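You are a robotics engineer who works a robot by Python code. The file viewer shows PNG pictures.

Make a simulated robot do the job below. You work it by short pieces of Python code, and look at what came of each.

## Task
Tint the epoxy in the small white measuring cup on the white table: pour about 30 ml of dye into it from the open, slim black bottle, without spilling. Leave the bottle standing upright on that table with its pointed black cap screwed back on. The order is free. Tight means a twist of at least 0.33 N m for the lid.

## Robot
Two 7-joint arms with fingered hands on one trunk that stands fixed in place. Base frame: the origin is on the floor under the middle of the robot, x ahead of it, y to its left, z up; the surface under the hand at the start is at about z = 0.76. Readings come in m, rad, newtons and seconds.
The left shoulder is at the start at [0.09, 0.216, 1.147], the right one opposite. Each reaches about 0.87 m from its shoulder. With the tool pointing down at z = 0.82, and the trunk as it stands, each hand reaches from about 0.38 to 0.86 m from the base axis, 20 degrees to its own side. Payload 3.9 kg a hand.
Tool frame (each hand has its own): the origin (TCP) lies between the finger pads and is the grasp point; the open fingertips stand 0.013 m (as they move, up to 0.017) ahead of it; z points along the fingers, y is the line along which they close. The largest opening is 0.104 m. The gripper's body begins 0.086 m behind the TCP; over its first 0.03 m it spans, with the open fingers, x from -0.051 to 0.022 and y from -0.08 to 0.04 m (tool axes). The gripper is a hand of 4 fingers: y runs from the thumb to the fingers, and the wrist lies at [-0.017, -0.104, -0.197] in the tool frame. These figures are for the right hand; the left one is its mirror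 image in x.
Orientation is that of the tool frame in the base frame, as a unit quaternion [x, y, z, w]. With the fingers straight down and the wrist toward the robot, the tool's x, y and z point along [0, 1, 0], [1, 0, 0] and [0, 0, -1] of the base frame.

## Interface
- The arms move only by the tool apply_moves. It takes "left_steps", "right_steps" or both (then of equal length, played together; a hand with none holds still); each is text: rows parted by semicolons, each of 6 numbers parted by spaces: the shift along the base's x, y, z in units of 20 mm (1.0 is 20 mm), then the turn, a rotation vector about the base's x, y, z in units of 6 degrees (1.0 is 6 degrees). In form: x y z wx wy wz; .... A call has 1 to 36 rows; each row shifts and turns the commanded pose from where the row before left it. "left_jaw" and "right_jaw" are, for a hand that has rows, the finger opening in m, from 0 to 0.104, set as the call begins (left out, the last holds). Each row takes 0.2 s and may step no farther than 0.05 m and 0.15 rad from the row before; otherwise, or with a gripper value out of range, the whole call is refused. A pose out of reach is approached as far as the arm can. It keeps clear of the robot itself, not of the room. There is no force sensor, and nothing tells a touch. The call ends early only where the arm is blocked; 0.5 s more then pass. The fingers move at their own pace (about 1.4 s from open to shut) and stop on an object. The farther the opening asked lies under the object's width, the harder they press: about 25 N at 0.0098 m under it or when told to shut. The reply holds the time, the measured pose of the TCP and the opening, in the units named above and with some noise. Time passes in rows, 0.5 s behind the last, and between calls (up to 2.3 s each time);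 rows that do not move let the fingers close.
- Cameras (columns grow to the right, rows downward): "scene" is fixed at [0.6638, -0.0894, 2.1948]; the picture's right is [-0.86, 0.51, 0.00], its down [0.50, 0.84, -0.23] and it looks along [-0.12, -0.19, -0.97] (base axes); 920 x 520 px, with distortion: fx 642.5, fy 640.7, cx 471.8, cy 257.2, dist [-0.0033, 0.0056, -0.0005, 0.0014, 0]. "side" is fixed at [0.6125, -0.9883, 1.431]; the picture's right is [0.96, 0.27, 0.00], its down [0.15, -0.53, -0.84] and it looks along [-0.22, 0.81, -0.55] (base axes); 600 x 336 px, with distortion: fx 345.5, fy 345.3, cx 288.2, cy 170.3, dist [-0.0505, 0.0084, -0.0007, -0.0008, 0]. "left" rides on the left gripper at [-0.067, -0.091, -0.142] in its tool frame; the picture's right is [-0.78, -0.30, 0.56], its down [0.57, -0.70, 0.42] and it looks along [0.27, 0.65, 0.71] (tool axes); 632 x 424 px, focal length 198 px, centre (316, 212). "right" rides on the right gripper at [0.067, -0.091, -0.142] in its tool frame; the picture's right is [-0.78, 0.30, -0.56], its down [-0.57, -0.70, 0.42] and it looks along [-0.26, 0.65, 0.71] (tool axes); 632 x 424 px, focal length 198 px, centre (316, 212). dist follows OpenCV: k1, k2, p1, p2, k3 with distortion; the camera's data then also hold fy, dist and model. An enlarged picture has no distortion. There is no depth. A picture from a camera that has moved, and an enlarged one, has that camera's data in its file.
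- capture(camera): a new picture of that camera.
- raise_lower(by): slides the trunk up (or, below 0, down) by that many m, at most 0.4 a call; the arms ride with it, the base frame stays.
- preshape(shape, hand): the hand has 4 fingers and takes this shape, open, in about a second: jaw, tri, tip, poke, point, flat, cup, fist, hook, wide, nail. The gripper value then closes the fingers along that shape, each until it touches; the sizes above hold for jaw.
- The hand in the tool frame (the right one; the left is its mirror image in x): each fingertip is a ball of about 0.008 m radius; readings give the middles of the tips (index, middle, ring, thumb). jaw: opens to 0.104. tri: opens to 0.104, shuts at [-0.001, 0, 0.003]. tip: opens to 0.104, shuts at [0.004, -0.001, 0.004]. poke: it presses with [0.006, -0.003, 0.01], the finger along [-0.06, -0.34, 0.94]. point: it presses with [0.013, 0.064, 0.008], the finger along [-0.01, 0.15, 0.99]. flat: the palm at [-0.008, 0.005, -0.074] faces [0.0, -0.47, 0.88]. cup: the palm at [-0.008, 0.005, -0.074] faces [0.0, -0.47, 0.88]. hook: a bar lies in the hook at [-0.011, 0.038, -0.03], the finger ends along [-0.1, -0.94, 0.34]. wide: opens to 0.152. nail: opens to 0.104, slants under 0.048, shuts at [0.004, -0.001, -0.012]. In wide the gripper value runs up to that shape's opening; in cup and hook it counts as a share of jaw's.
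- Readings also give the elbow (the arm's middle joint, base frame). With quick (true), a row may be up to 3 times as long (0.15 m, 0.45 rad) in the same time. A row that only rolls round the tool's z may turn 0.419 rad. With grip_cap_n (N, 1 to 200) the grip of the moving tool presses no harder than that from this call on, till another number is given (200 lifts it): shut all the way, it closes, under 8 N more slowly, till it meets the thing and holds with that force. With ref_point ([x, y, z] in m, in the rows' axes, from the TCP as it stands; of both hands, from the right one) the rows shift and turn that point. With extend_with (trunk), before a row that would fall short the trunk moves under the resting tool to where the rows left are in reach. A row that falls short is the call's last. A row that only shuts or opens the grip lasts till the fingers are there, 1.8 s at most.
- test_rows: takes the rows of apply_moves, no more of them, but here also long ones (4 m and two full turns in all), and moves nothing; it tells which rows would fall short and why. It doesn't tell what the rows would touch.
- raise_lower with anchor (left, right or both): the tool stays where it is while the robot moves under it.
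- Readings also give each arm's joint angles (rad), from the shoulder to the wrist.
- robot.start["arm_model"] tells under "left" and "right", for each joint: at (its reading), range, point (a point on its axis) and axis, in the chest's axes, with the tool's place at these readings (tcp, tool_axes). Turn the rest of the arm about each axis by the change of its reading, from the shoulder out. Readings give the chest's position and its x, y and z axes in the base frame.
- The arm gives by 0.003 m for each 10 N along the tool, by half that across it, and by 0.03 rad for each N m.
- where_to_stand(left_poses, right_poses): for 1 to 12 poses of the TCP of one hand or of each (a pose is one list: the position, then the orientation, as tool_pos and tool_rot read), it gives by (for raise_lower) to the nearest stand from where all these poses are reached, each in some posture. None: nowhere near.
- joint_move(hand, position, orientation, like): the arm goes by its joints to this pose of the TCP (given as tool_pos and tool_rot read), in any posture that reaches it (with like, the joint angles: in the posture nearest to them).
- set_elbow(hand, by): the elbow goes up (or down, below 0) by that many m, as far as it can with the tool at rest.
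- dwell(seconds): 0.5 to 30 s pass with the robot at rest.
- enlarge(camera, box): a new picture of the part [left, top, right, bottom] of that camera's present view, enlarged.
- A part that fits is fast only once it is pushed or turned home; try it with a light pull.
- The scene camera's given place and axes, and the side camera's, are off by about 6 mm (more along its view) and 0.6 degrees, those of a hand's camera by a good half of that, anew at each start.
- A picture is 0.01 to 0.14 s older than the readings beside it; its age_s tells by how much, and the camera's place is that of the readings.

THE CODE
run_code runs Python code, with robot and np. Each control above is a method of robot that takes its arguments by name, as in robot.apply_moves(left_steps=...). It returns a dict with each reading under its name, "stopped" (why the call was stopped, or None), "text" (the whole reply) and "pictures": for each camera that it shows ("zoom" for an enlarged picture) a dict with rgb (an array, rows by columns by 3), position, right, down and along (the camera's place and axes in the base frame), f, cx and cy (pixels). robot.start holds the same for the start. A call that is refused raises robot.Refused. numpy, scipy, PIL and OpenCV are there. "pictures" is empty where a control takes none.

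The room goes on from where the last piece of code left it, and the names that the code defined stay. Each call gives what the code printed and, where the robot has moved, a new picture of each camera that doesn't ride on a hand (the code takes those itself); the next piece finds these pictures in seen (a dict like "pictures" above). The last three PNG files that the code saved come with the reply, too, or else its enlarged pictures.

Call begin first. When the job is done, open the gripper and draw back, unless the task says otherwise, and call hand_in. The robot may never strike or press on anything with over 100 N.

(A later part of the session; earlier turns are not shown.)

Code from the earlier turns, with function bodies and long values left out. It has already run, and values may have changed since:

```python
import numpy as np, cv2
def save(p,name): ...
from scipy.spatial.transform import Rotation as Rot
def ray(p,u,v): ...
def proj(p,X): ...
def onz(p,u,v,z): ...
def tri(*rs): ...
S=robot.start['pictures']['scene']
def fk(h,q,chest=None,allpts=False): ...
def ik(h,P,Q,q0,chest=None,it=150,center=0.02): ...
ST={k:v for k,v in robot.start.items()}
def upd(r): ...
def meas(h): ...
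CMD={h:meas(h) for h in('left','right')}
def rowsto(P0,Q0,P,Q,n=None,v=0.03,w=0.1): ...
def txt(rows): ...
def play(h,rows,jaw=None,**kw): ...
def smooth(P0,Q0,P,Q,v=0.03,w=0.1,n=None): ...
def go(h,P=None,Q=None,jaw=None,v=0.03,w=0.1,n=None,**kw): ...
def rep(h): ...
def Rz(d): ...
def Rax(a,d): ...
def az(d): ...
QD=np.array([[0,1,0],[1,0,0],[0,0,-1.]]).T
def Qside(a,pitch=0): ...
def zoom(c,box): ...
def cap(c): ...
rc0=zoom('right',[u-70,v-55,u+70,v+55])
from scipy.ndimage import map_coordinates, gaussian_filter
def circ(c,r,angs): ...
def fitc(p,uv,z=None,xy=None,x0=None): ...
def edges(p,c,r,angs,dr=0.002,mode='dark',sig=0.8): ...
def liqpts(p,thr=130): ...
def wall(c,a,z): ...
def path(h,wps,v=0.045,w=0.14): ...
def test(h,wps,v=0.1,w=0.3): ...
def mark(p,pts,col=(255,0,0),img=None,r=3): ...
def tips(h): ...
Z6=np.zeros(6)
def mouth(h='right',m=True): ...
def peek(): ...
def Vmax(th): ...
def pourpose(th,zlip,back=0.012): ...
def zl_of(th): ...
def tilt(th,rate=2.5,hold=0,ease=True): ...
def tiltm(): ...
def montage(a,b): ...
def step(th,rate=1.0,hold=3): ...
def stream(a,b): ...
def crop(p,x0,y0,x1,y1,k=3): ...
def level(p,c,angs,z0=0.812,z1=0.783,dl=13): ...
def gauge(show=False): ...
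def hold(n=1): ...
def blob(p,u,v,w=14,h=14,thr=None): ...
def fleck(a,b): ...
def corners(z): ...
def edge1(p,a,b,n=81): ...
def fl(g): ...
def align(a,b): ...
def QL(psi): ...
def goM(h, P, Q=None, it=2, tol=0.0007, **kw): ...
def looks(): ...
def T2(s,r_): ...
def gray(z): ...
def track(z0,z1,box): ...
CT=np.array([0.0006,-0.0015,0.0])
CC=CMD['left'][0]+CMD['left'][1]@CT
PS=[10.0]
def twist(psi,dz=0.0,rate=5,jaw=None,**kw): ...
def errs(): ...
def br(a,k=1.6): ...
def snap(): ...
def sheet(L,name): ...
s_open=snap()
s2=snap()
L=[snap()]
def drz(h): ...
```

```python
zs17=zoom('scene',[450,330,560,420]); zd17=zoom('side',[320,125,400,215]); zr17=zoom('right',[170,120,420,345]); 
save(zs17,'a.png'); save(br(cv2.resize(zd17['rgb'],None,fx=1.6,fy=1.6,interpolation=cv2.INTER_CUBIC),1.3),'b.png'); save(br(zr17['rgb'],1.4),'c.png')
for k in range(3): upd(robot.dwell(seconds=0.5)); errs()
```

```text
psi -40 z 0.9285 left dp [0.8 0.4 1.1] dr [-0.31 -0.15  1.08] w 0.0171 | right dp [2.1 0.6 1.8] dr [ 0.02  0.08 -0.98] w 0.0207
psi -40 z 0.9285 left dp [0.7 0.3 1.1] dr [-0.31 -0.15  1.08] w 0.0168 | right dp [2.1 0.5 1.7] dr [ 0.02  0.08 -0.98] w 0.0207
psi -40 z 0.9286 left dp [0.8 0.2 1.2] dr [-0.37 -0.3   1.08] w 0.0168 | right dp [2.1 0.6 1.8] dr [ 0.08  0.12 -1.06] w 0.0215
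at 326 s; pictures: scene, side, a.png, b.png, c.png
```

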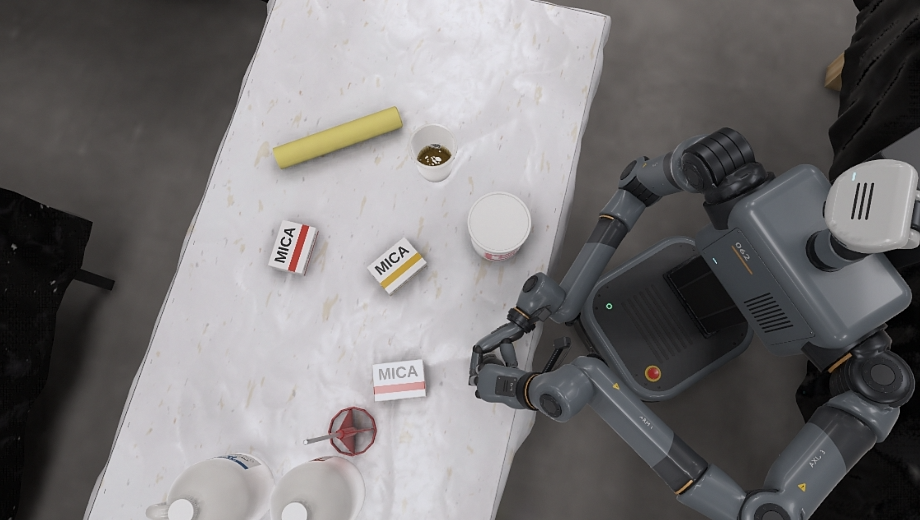

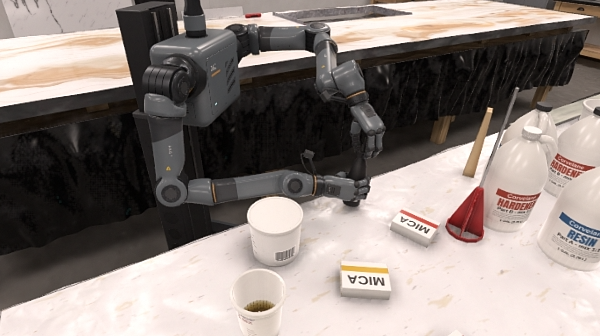

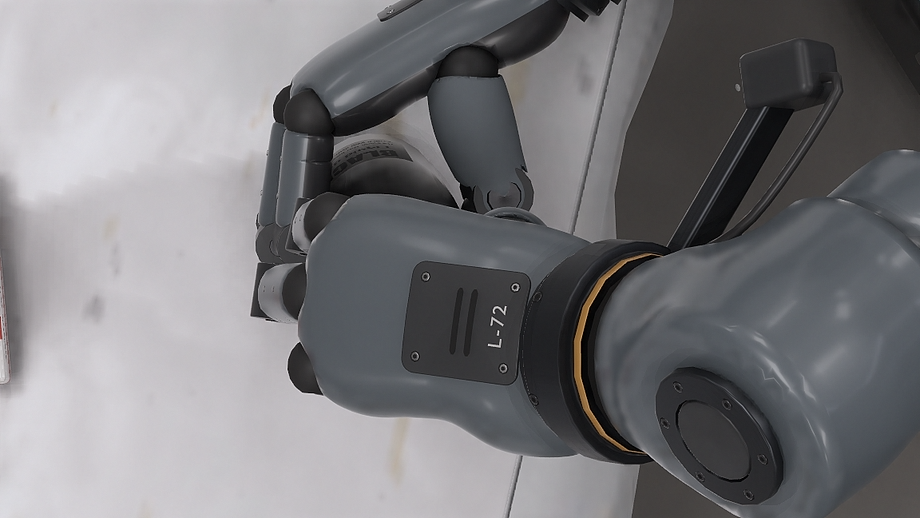

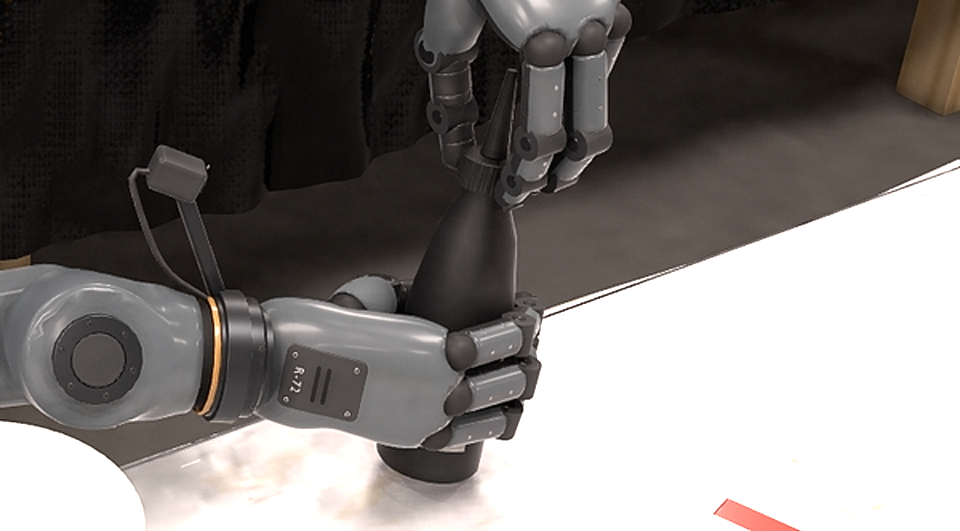

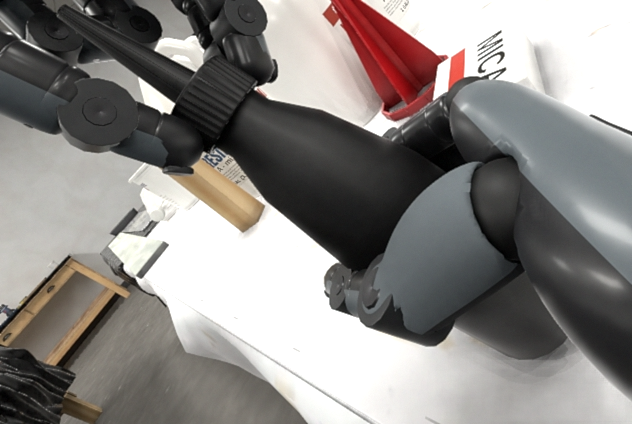

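```python
play('left',[Z6]*4,jaw=0.06); errs()
go('left',CMD['left'][0]+[0,0,0.09],v=0.015); go('left',[0.66,0.06,1.04],v=0.025); errs(); print(ST['right_fingertips'])
zs18=zoom('scene',[465,345,535,405]); zd18=zoom('side',[325,130,395,215]); zr18=zoom('right',[170,120,420,345]); 
save(zs18,'a.png'); save(br(cv2.resize(zd18['rgb'],None,fx=1.6,fy=1.6,interpolation=cv2.INTER_CUBIC),1.3),'b.png'); save(br(zr18['rgb'],1.4),'c.png'); print(zs18['f'],zd18['f'],zr18['f'])
```

```text
psi -40 z 0.9268 left dp [ 1.8  0.7 -0.6] dr [-0.05  0.1  -0.2 ] w 0.0592 | right dp [1.3 0.6 1.5] dr [ 0.06  0.15 -0.04] w 0.0209
psi -40 z 1.0394 left dp [-0.9  0.5 -0.6] dr [-0.15  0.06 -0.2 ] w 0.0592 | right dp [1.3 0.8 1.4] dr [ 0.06  0.15 -0.04] w 0.0204
[[0.008, 0.0121, 0.0019], [-0.0105, 0.007, 0.0004], [-0.0316, 0.0117, -0.0027], [-0.0002, -0.0191, 0.0007]]
5519.9 1340.8 374.1
at 333 s; pictures: scene, side, a.png, b.png, c.png
```

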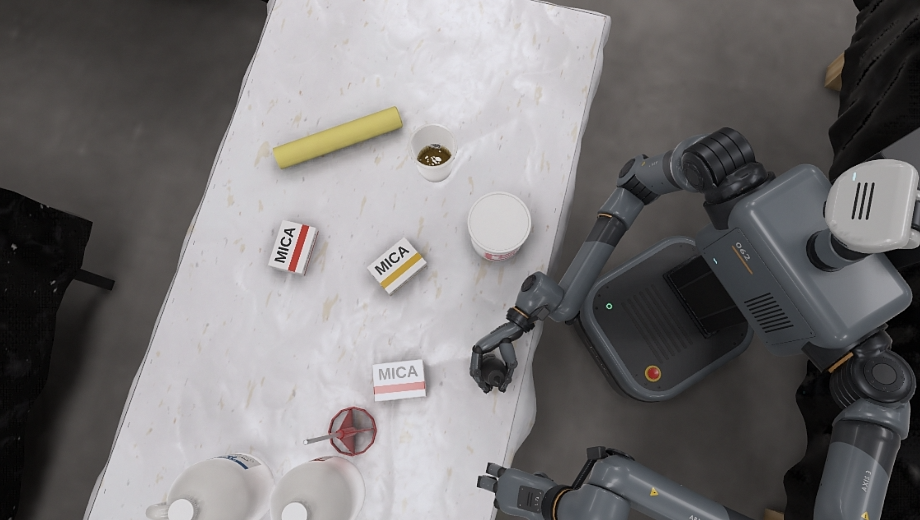

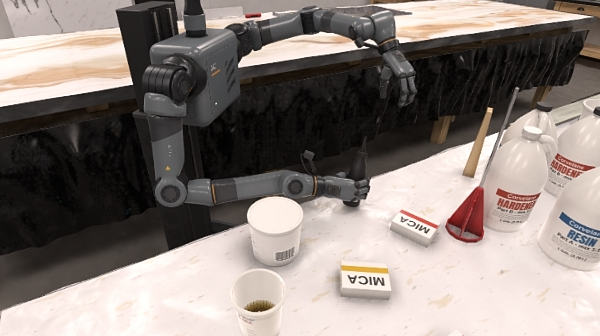

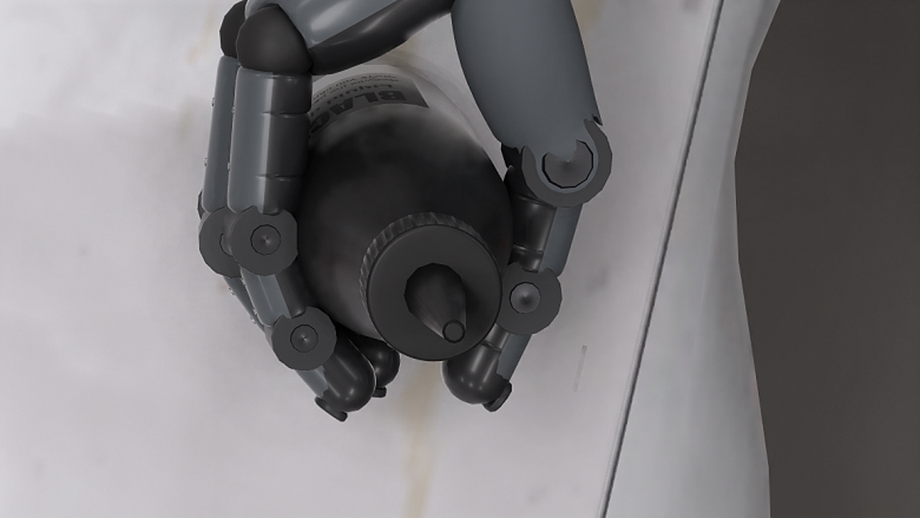

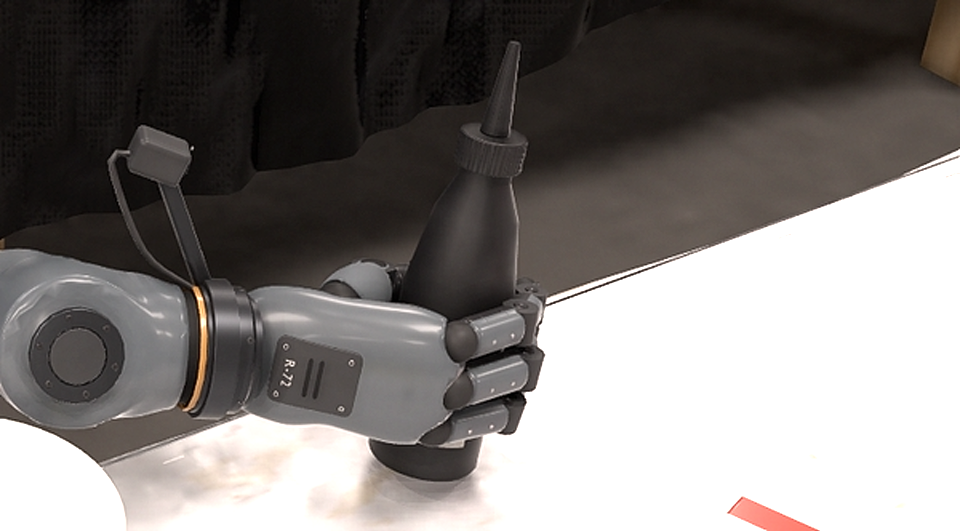

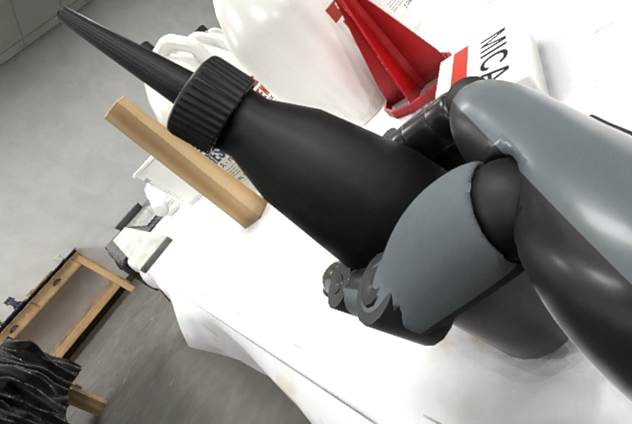

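```python
def RS(z,u,v): k=z['f']/2547.4; return ray(z,u+9*k,v+6*k)
def RD(z,u,v): k=z['f']/1336.7; return ray(z,u+6*k,v)
tip,e1=tri(RS(zs18,454,331),RD(zd18,514/1.6,43/1.6),ray(zr18,61,11))
top,e2=tri(RS(zs18,434,292),RD(zd18,494/1.6,137/1.6),ray(zr18,191,90))
print(tip,e1,top,e2); a1=(tip-top)/np.linalg.norm(tip-top); print(a1,np.linalg.norm(tip-top))
# base centre: on the side camera's ray, 0.215 m from the tip
o,d=RD(zd18,423.5/1.6,455/1.6); ts=np.linspace(0.9,1.3,4001); Xs=o+ts[:,None]*d
for zb in (0.762,0.764,0.766): 
    X=Xs[np.argmin(np.abs(Xs[:,2]-zb))]; print(X,np.linalg.norm(tip-X),(tip-X)/np.linalg.norm(tip-X))
def drawb(z,tip,ax,shift=(0,0),L=0.2155,gain=1.3):
    im=np.ascontiguousarray(br(z['rgb'],gain)); e1=np.cross(ax,[1,0,0]); e1/=np.linalg.norm(e1); e2=np.cross(ax,e1)
    for s,r in ((0.0465,0.0155),(0.0625,0.0155),(0.121,0.0277),(L,0.0277)):
        pts=np.array([proj(z,tip-ax*s+r*(np.cos(t)*e1+np.sin(t)*e2))-shift for t in np.linspace(0,2*np.pi,48)])
        cv2.polylines(im,[np.round(pts*16).astype(np.int32)],True,(255,0,0),1,cv2.LINE_AA,4)
    return im
X=Xs[np.argmin(np.abs(Xs[:,2]-0.764))]; a2=(tip-X)/np.linalg.norm(tip-X)
save(drawb(zs18,tip,a2,np.array([19.5,13])),'a.png'); save(cv2.resize(drawb(zd18,tip,a2,np.array([6,0])),None,fx=1.6,fy=1.6),'b.png'); save(drawb(zr18,tip,a2),'c.png')
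```

```text
[ 0.5968 -0.0929  0.9746] [0.0006309938017497683, 0.0003609228617213899, 0.0005760767416816536] [ 0.5938 -0.1029  0.9317] [0.00041621902542743013, 0.0009054411313780826, 0.0011126535009647089]
[0.0682 0.2262 0.9717] 0.04423708888189346
[ 0.5822 -0.1306  0.762 ] 0.21646916200500788 [0.0674 0.1743 0.9824]
[ 0.5823 -0.1332  0.764 ] 0.2149429871090677 [0.0675 0.1876 0.9799]
[ 0.5824 -0.1357  0.766 ] 0.21350135630866932 [0.0675 0.2007 0.9773]
at 333 s; pictures: a.png, b.png, c.png
```

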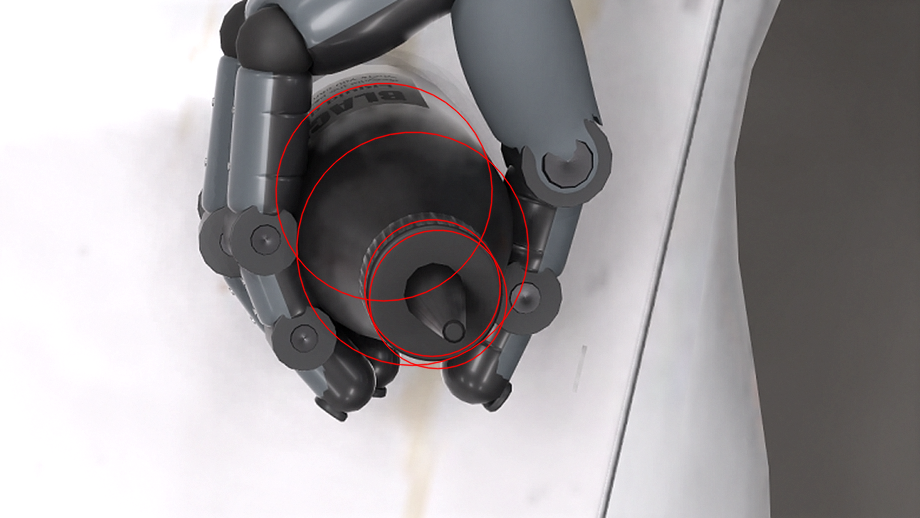

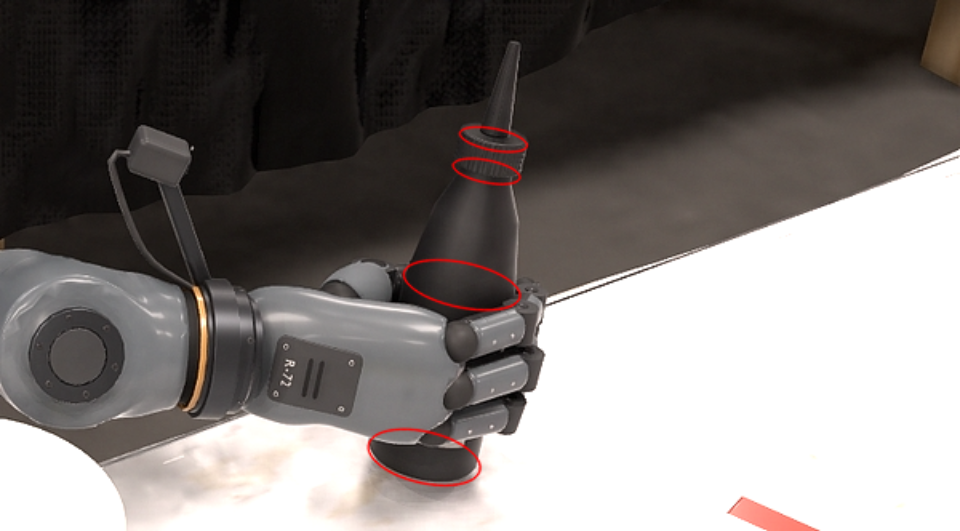

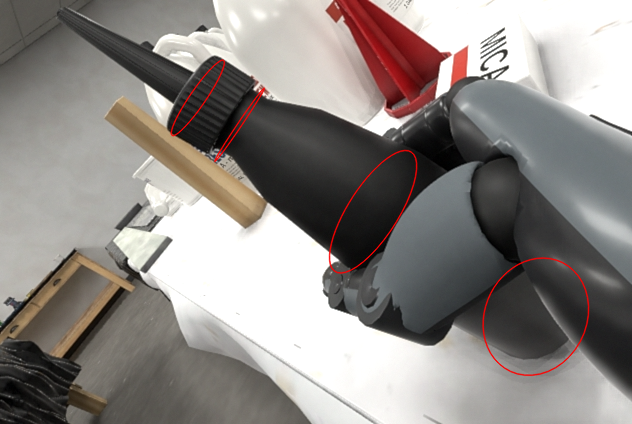

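```python
Pm,Qm=meas('right'); ax=np.array([0.072,0.215,0.974]); ax/=np.linalg.norm(ax)
AX=Qm.T@ax; TIP=Qm.T@(tip-Pm); LB=0.2135; BASE=TIP-AX*LB; print(AX,TIP,BASE)
Q0=CMD['right'][1]; res=Rax([-np.sin(np.radians(68)),np.cos(np.radians(68)),0],1.5)@np.array([0,0,1.])
Qf=Rz(-3)@align(Q0@AX,res)@Q0; BF=np.array([0.648,-0.027]); Pf=np.r_[BF,0.7595]-Qf@BASE
print('TCP',Pf,'axis',Qf@AX,'wrist',Pf+Qf@[-0.017,-0.104,-0.197],'flange',Pf+Qf@[-0.017,-0.06,-0.138],'z',Qf[:,2])
test('right',[(CMD['right'][0]+[0,0,0.025],Q0),(Pf+[0,0,0.025],Qf),(Pf,Qf)])
go('left',[0.60,0.22,1.08],v=0.03)
go('right',CMD['right'][0]+[0,0,0.025],v=0.01); go('right',Pf+[0,0,0.022],Qf,v=0.015,w=0.05); rep('right')
zs19=zoom('scene',[450,390,540,460]); zd19=zoom('side',[335,115,425,210]); zr19=zoom('right',[170,120,420,345]); 
Pm,Qm=meas('right'); t_,a_=Pm+Qm@TIP,Qm@AX
save(drawb(zs19,t_,a_,np.array([9,6])*zs19['f']/2547.4,LB,1.0),'a.png'); save(cv2.resize(drawb(zd19,t_,a_,np.array([6,0])*zd19['f']/1336.7,LB),None,fx=1.6,fy=1.6),'b.png'); save(drawb(zr19,t_,a_,L=LB),'c.png')
```

```text
[ 0.9976 -0.0481  0.0493] [ 0.1356 -0.0077 -0.0294] [-0.0774  0.0025 -0.0399]
TCP [0.6694 0.0045 0.8379] axis [0.0111 0.0237 0.9997] wrist [ 0.4749 -0.104   0.8209] flange [ 0.5438 -0.0782  0.8203] z [0.542  0.84   0.0233]
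4 right hand would fall short: row 4 (row 4: the arm would meet the robot's body; short by 0.014 m and 0.0 rad; another posture of the arm reaches the last pose; with extend_with the robot looks for a place from which the rows are in reach)
right pos [0.6683 0.0047 0.8611] err [-0.0011  0.0002  0.0012] roterr deg [-0.1976 -0.0704  0.03  ] w 0.0208 q [0.133, -0.147, -0.312, 1.464, -0.255, -0.068, 1.775] elbow [0.1349, -0.1685, 0.8477] t 339.4
at 339 s; pictures: scene, side, a.png, b.png, c.png
```

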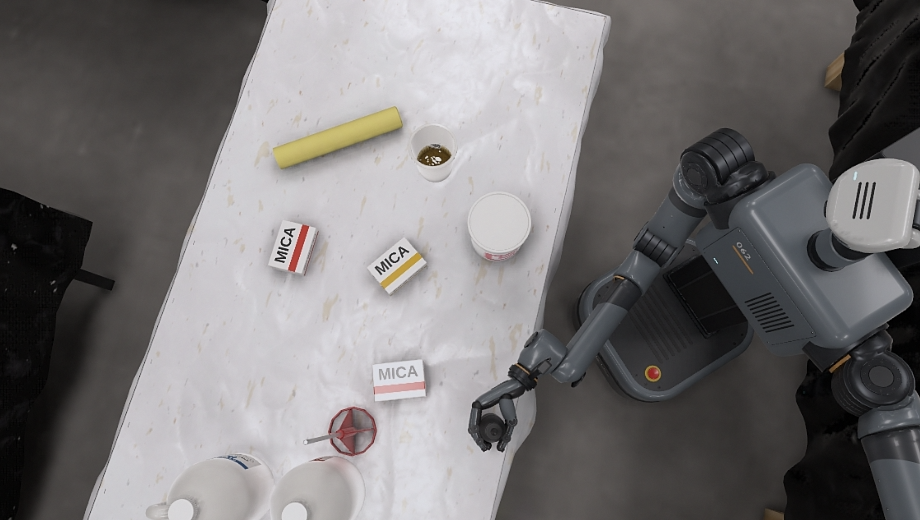

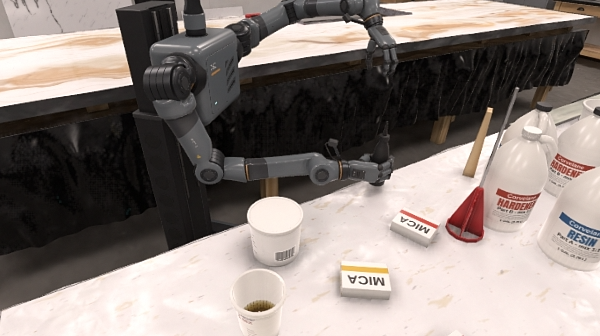

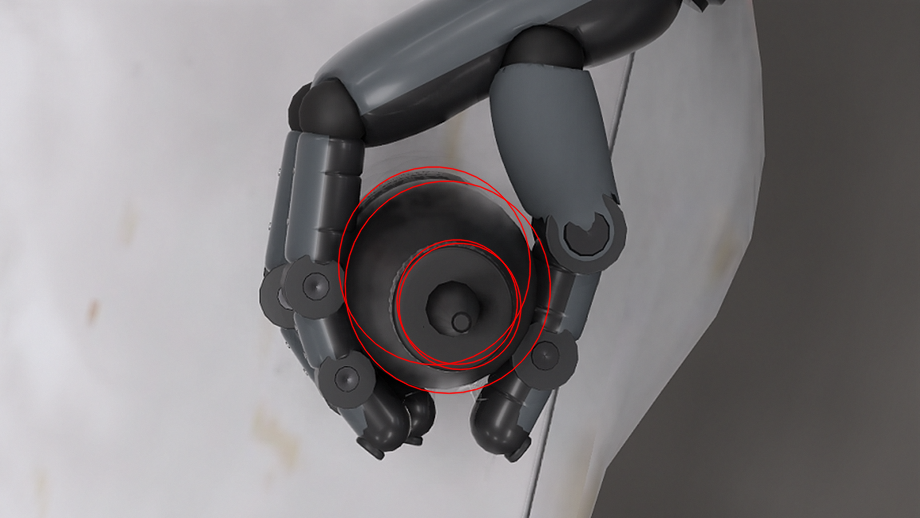

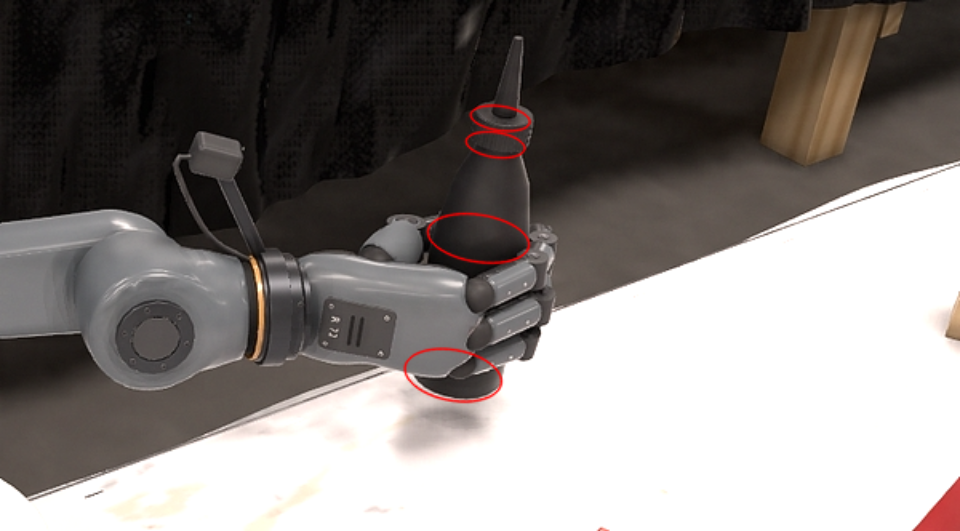

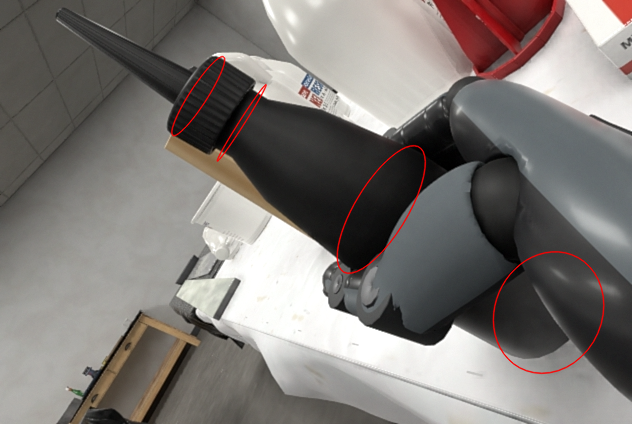

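```python
for dh in (0,4,8,12):
    Qt=Rz(dh)@Qf; Pt=np.r_[BF,0.7595]-Qt@BASE; b=-np.r_[Qt[:2,2],0]
    print(dh,'wrist',Pt+Qt@[-0.017,-0.104,-0.197]); test('right',[(Pt+[0,0,0.022],Qt),(Pt+[0,0,-0.003],Qt),(Pt+[0,0,0.03],Qt),(Pt+[0,0,0.05]+0.10*b,Qt),(Pt+[0,0,0.2]+0.12*b,Qt)])
```

```text
0 wrist [ 0.4749 -0.104   0.8209]
7 right hand would fall short: row 2 (row 2: the arm would meet the robot's body; short by 0.017 m and 0.0 rad; another posture of the arm reaches the last pose; with extend_with the robot looks for a place from which the rows are in reach)
4 wrist [ 0.4806 -0.1159  0.8209]
7 every row is in reach
8 wrist [ 0.4873 -0.1273  0.8209]
7 every row is in reach
12 wrist [ 0.4946 -0.1383  0.8209]
7 every row is in reach
at 339 s; pictures: scene, side
```

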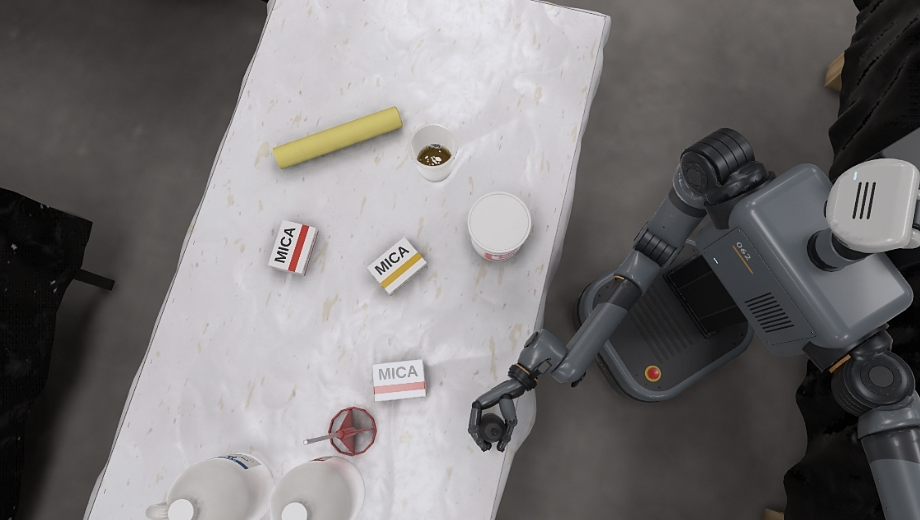

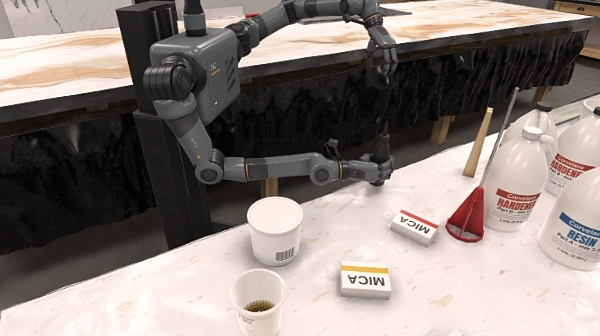

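```python
Qt=Rz(7)@Qf; Pt=np.r_[BF,0.7595]-Qt@BASE
go('right',Pt+[0,0,0.022],Qt,n=5); go('right',Pt+[0,0,0.004],n=6); rep('right')
ims=[]
for dz in (0.002,0.0015,0.0015):
    go('right',CMD['right'][0]+[0,0,-dz],n=2); rep('right'); ims.append(br(zoom('side',[350,160,400,200])['rgb'][:,100:500],1.1))
save(np.hstack(ims),'a.png'); save(zoom('side',[290,130,420,215]),'b.png')
```

```text
right pos [0.6661 0.0083 0.8428] err [0.0007 0.0014 0.0009] roterr deg [-0.1996  0.0935 -0.1397] w 0.0206 q [0.19, 0.051, -0.433, 1.422, -0.108, -0.005, 1.854] elbow [0.1543, -0.2232, 0.8425] t 342.3
right pos [0.6658 0.0074 0.8404] err [0.0004 0.0005 0.0005] roterr deg [-0.1996  0.0935 -0.1397] w 0.0206 q [0.19, 0.049, -0.431, 1.415, -0.106, 0.0, 1.85] elbow [0.1543, -0.2232, 0.8425] t 342.8
right pos [0.6663 0.0074 0.8397] err [0.0009 0.0005 0.0013] roterr deg [-0.1996  0.0935 -0.1397] w 0.0204 q [0.194, 0.047, -0.431, 1.408, -0.106, 0.005, 1.848] elbow [0.1551, -0.2183, 0.8464] t 343.6
right pos [0.6661 0.0066 0.8388] err [ 0.0007 -0.0003  0.0019] roterr deg [-0.1542  0.021   0.0385] w 0.0204 q [0.192, 0.051, -0.431, 1.408, -0.105, 0.007, 1.848] elbow [0.1548, -0.2199, 0.8437] t 344.3
at 344 s; pictures: scene, side, a.png, b.png
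```

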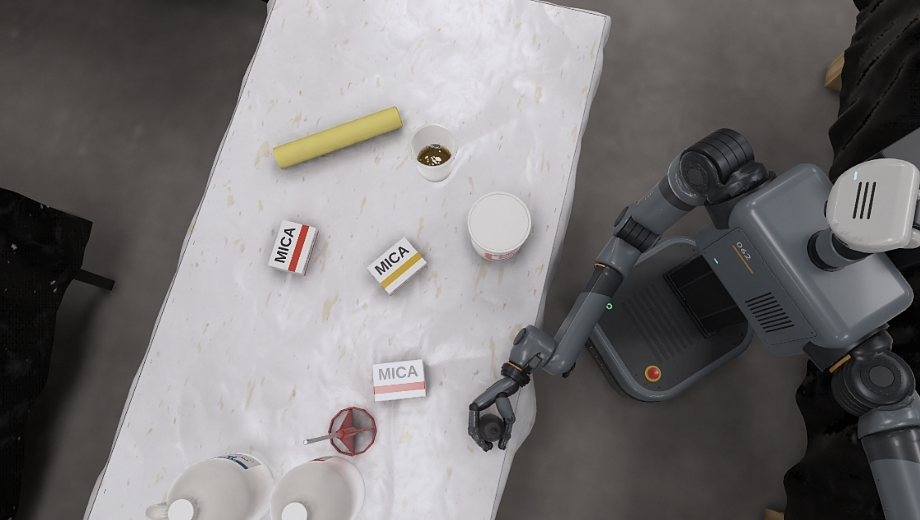

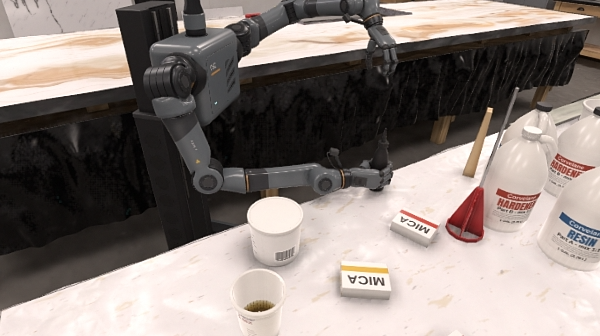

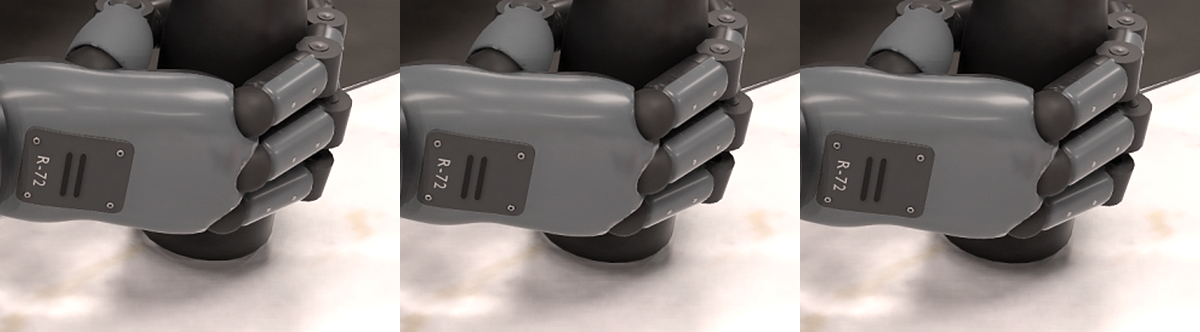

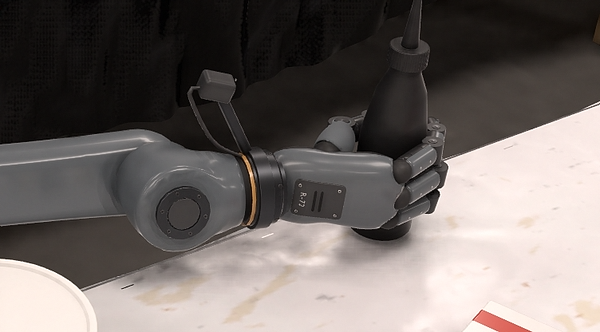

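```python
play('right',[Z6]*3,jaw=0.0,grip_cap_n=4); rep('right')
for j in (0.03,0.042,0.06,0.104): play('right',[Z6]*2,jaw=j)
rep('right')
zs20=zoom('scene',[450,390,540,460]); save(zs20,'a.png'); save(br(zoom('right',[170,120,420,345])['rgb'],1.3),'b.png')
```

```text
right pos [0.6659 0.0063 0.8384] err [ 0.0005 -0.0006  0.0015] roterr deg [-0.2819  0.2313 -0.0496] w 0.023 q [0.192, 0.052, -0.433, 1.41, -0.105, 0.003, 1.85] elbow [0.1548, -0.2199, 0.8437] t 345.4
right pos [0.6666 0.0076 0.8382] err [0.0012 0.0007 0.0013] roterr deg [0.0966 0.0837 0.0104] w 0.097 q [0.192, 0.045, -0.429, 1.403, -0.103, 0.016, 1.847] elbow [0.1529, -0.2211, 0.8407] t 354.1
at 355 s; pictures: scene, side, a.png, b.png
```

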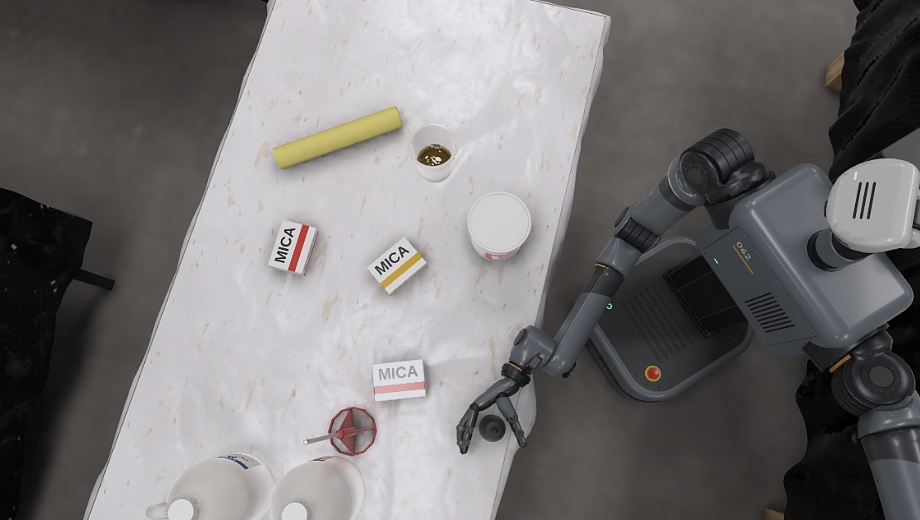

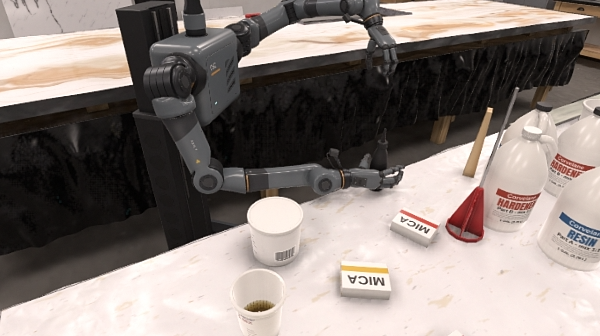

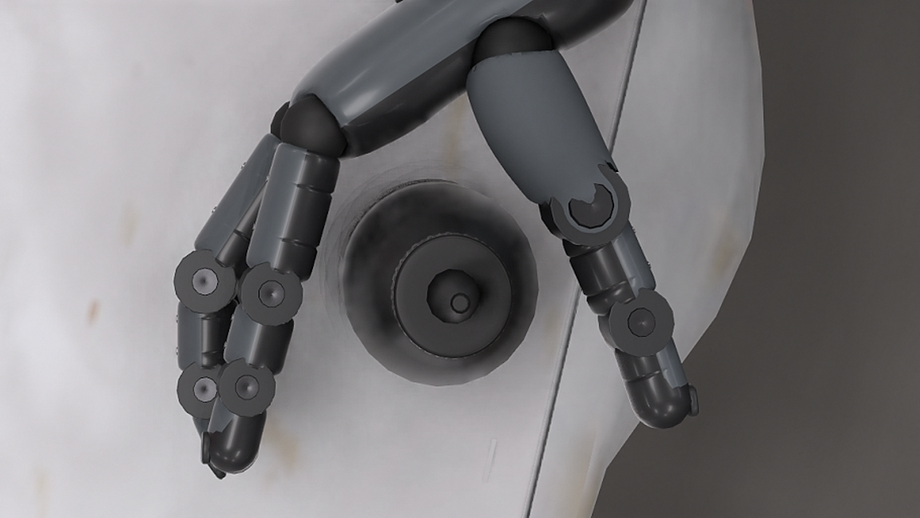

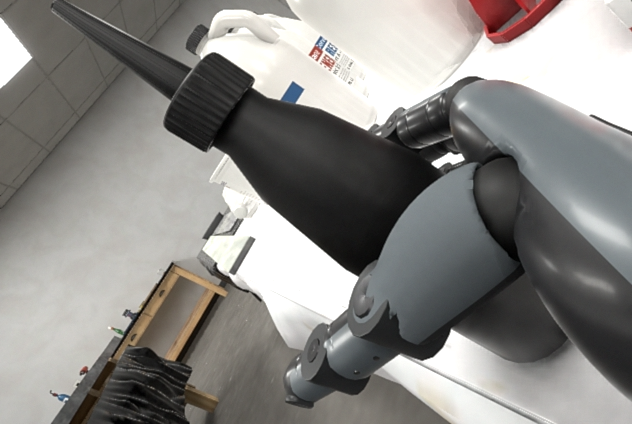

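```python
b=-np.r_[Qt[:2,2],0]; P0=CMD['right'][0].copy()
go('right',P0+[0,0,0.02]+0.01*b,v=0.01); go('right',P0+[0,0,0.055]+0.11*b,v=0.018); go('right',P0+[0,0,0.22]+0.12*b,v=0.025)
test('right',[([0.60,-0.30,1.10],Qside(40,25))]); go('right',[0.60,-0.30,1.10],Qside(40,25),v=0.03); rep('right')
play('left',[Z6],jaw=0.104)
upd(robot.dwell(seconds=2))
g=gauge(); print(g[:2],fl(g))
zd21=zoom('side',[335,110,435,215]); save(cv2.resize(br(zd21['rgb'],1.1),None,fx=1.6,fy=1.6,interpolation=cv2.INTER_CUBIC),'a.png')
save(zoom('scene',[420,340,560,460]),'b.png'); save(zoom('scene',[370,100,500,200]),'c.png')
```

```text
3 every row is in reach
right pos [ 0.6002 -0.2981  1.1013] err [0.0002 0.0019 0.0013] roterr deg [0.1859 0.0224 0.1938] w 0.097 q [0.054, 1.246, 0.045, 2.309, 0.524, -0.948, 2.19] elbow [0.1087, -0.4963, 1.0355] t 365.7
(np.float64(22.470000000000496), np.float64(30.762500000000177)) 14.252009056613131
at 375 s; pictures: scene, side, a.png, b.png, c.png
```

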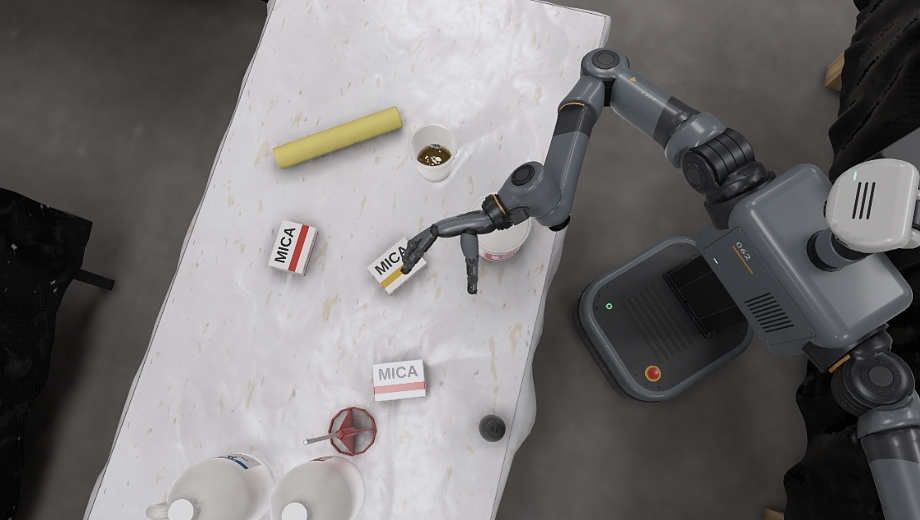

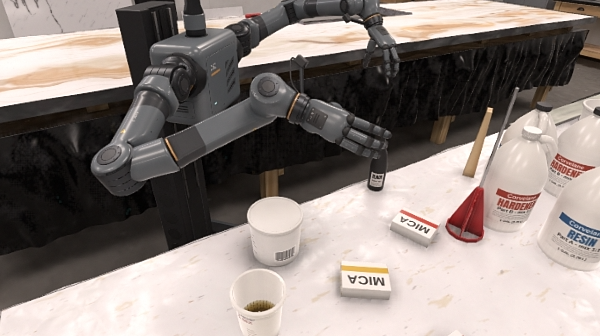

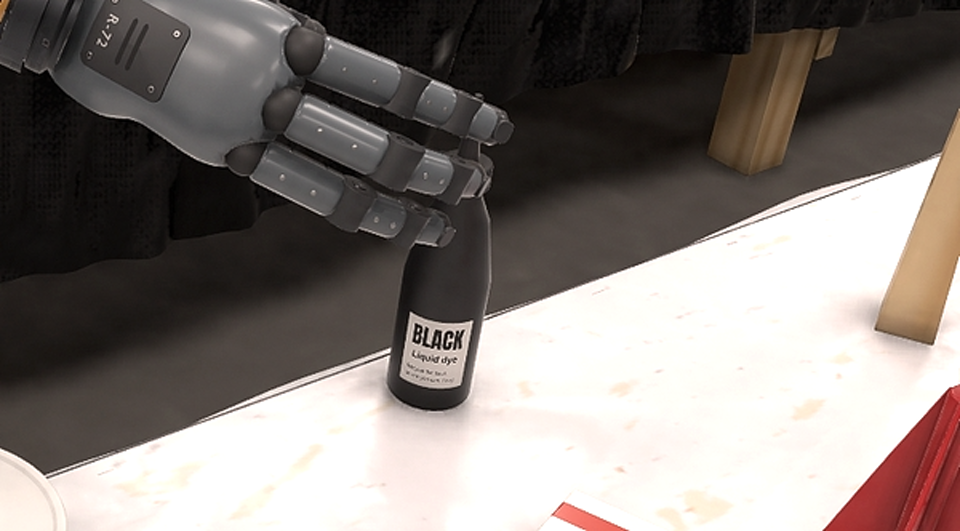

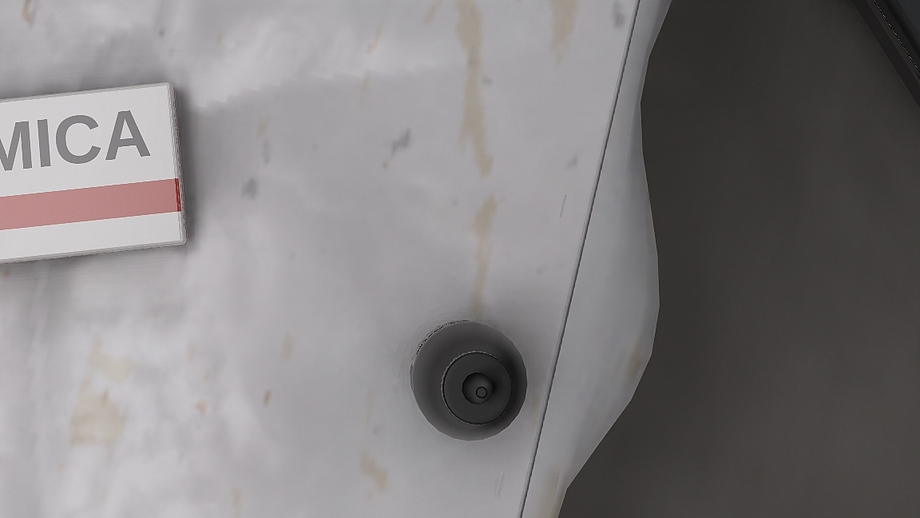

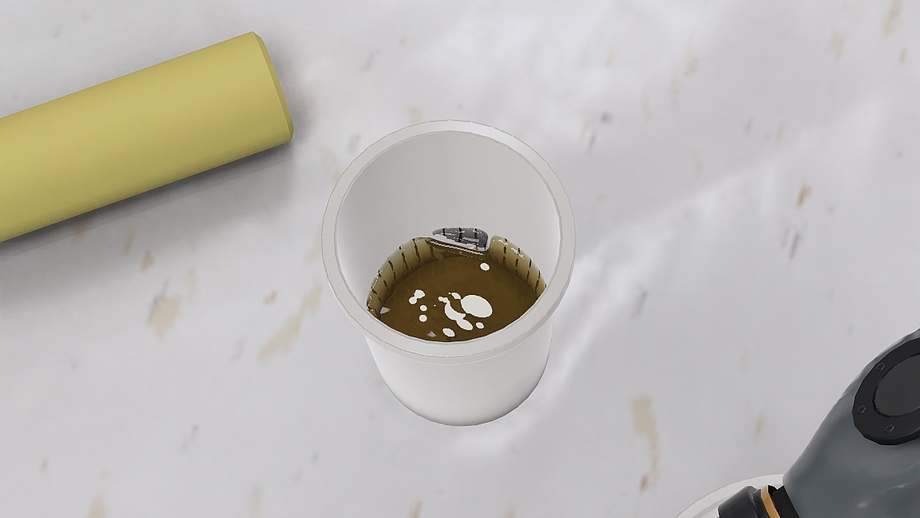

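```python
test('right',[([0.58,-0.50,1.10],Qside(25,45)),([0.48,-0.72,1.08],QD)])
go('right',[0.58,-0.50,1.10],Qside(25,45)); go('right',[0.48,-0.72,1.08],QD); rep('right')
p=cap('right'); rc1=zoom('right',[165-70,273-55,165+70,273+55]); save(np.hstack([rc0['rgb'][:,60:500],rc1['rgb'][:,60:500]]),'a.png')
S1=cap('scene'); a=S['rgb'].astype(float).mean(2); c=S1['rgb'].astype(float).mean(2); c*=np.median(a[300:350,200:350])/np.median(c[300:350,200:350])
save(np.clip(128+(gaussian_filter(c-a,0.7))*3,0,255).astype(np.uint8),'b.png')
save(cv2.resize(br(zoom('side',[345,120,415,200])['rgb'],1.2),None,fx=1.6,fy=1.6,interpolation=cv2.INTER_CUBIC),'c.png')
```

```text
8 every row is in reach
right pos [ 0.4796 -0.7201  1.0808] err [-0.0004 -0.0001  0.0008] roterr deg [ 0.     -0.1621  0.    ] w 0.097 q [0.454, 1.625, 0.03, 0.99, 1.667, -1.419, -0.456] elbow [0.1358, -0.5026, 1.1568] t 384.3
at 385 s; pictures: scene, side, a.png, b.png, c.png
```

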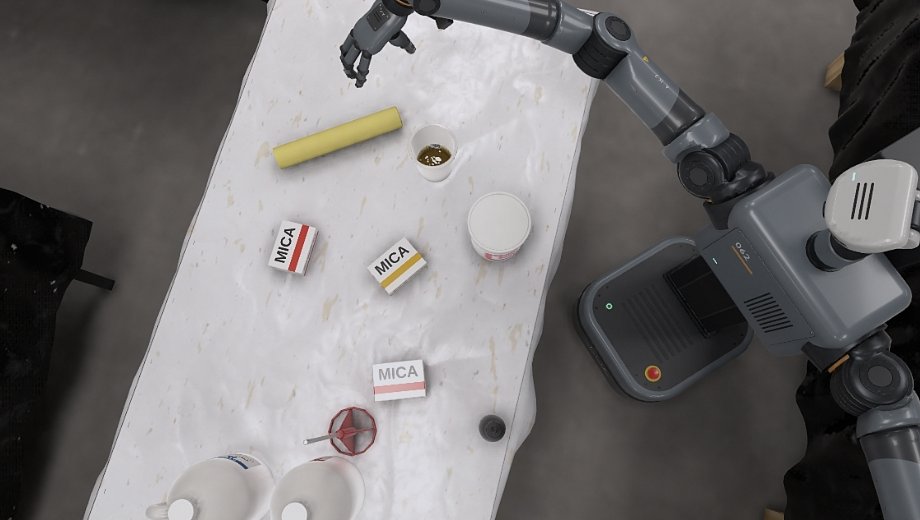

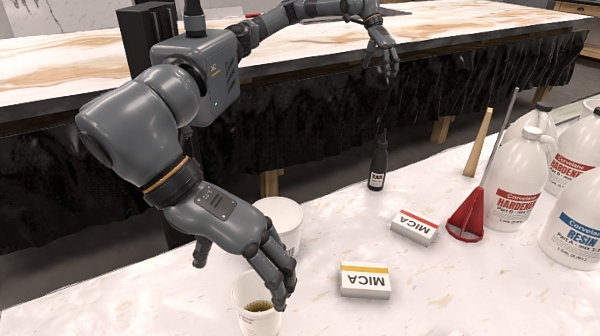

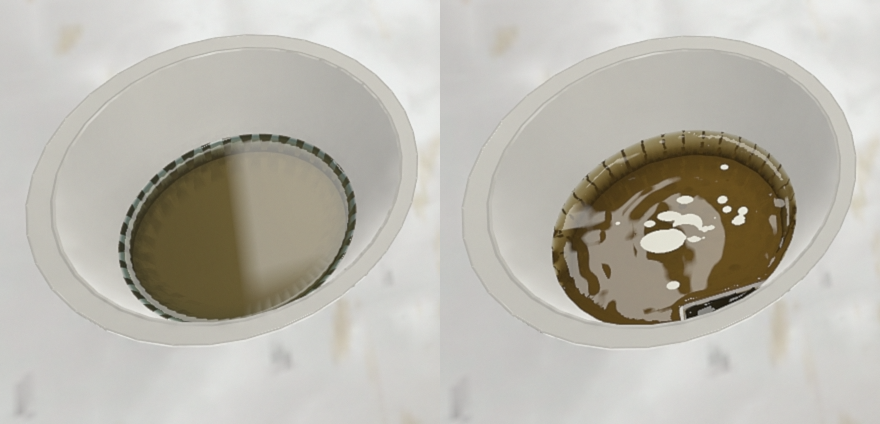

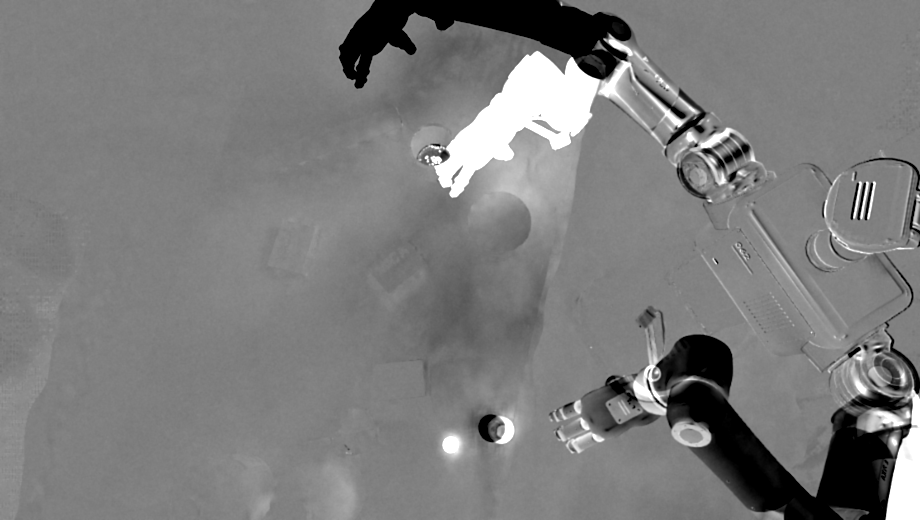

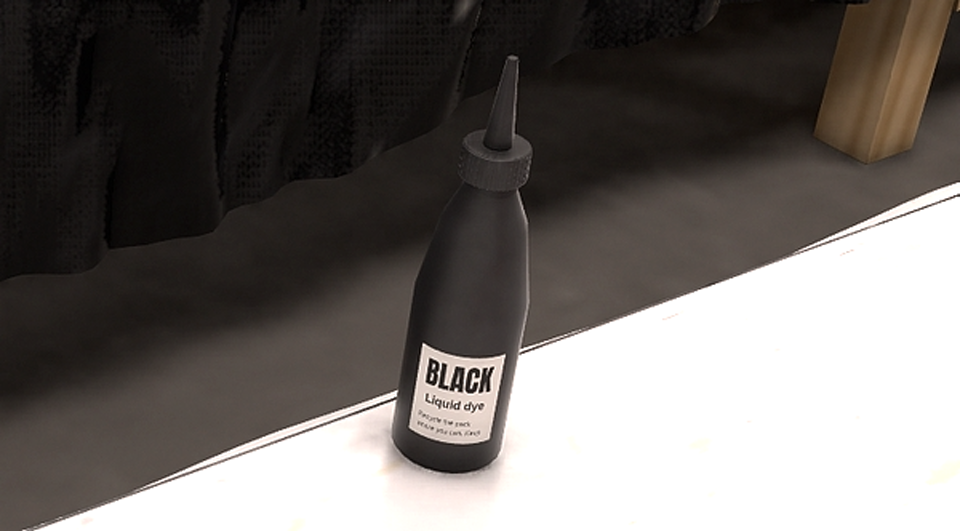

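Request:
hand_in()

```text
Handed in.
```

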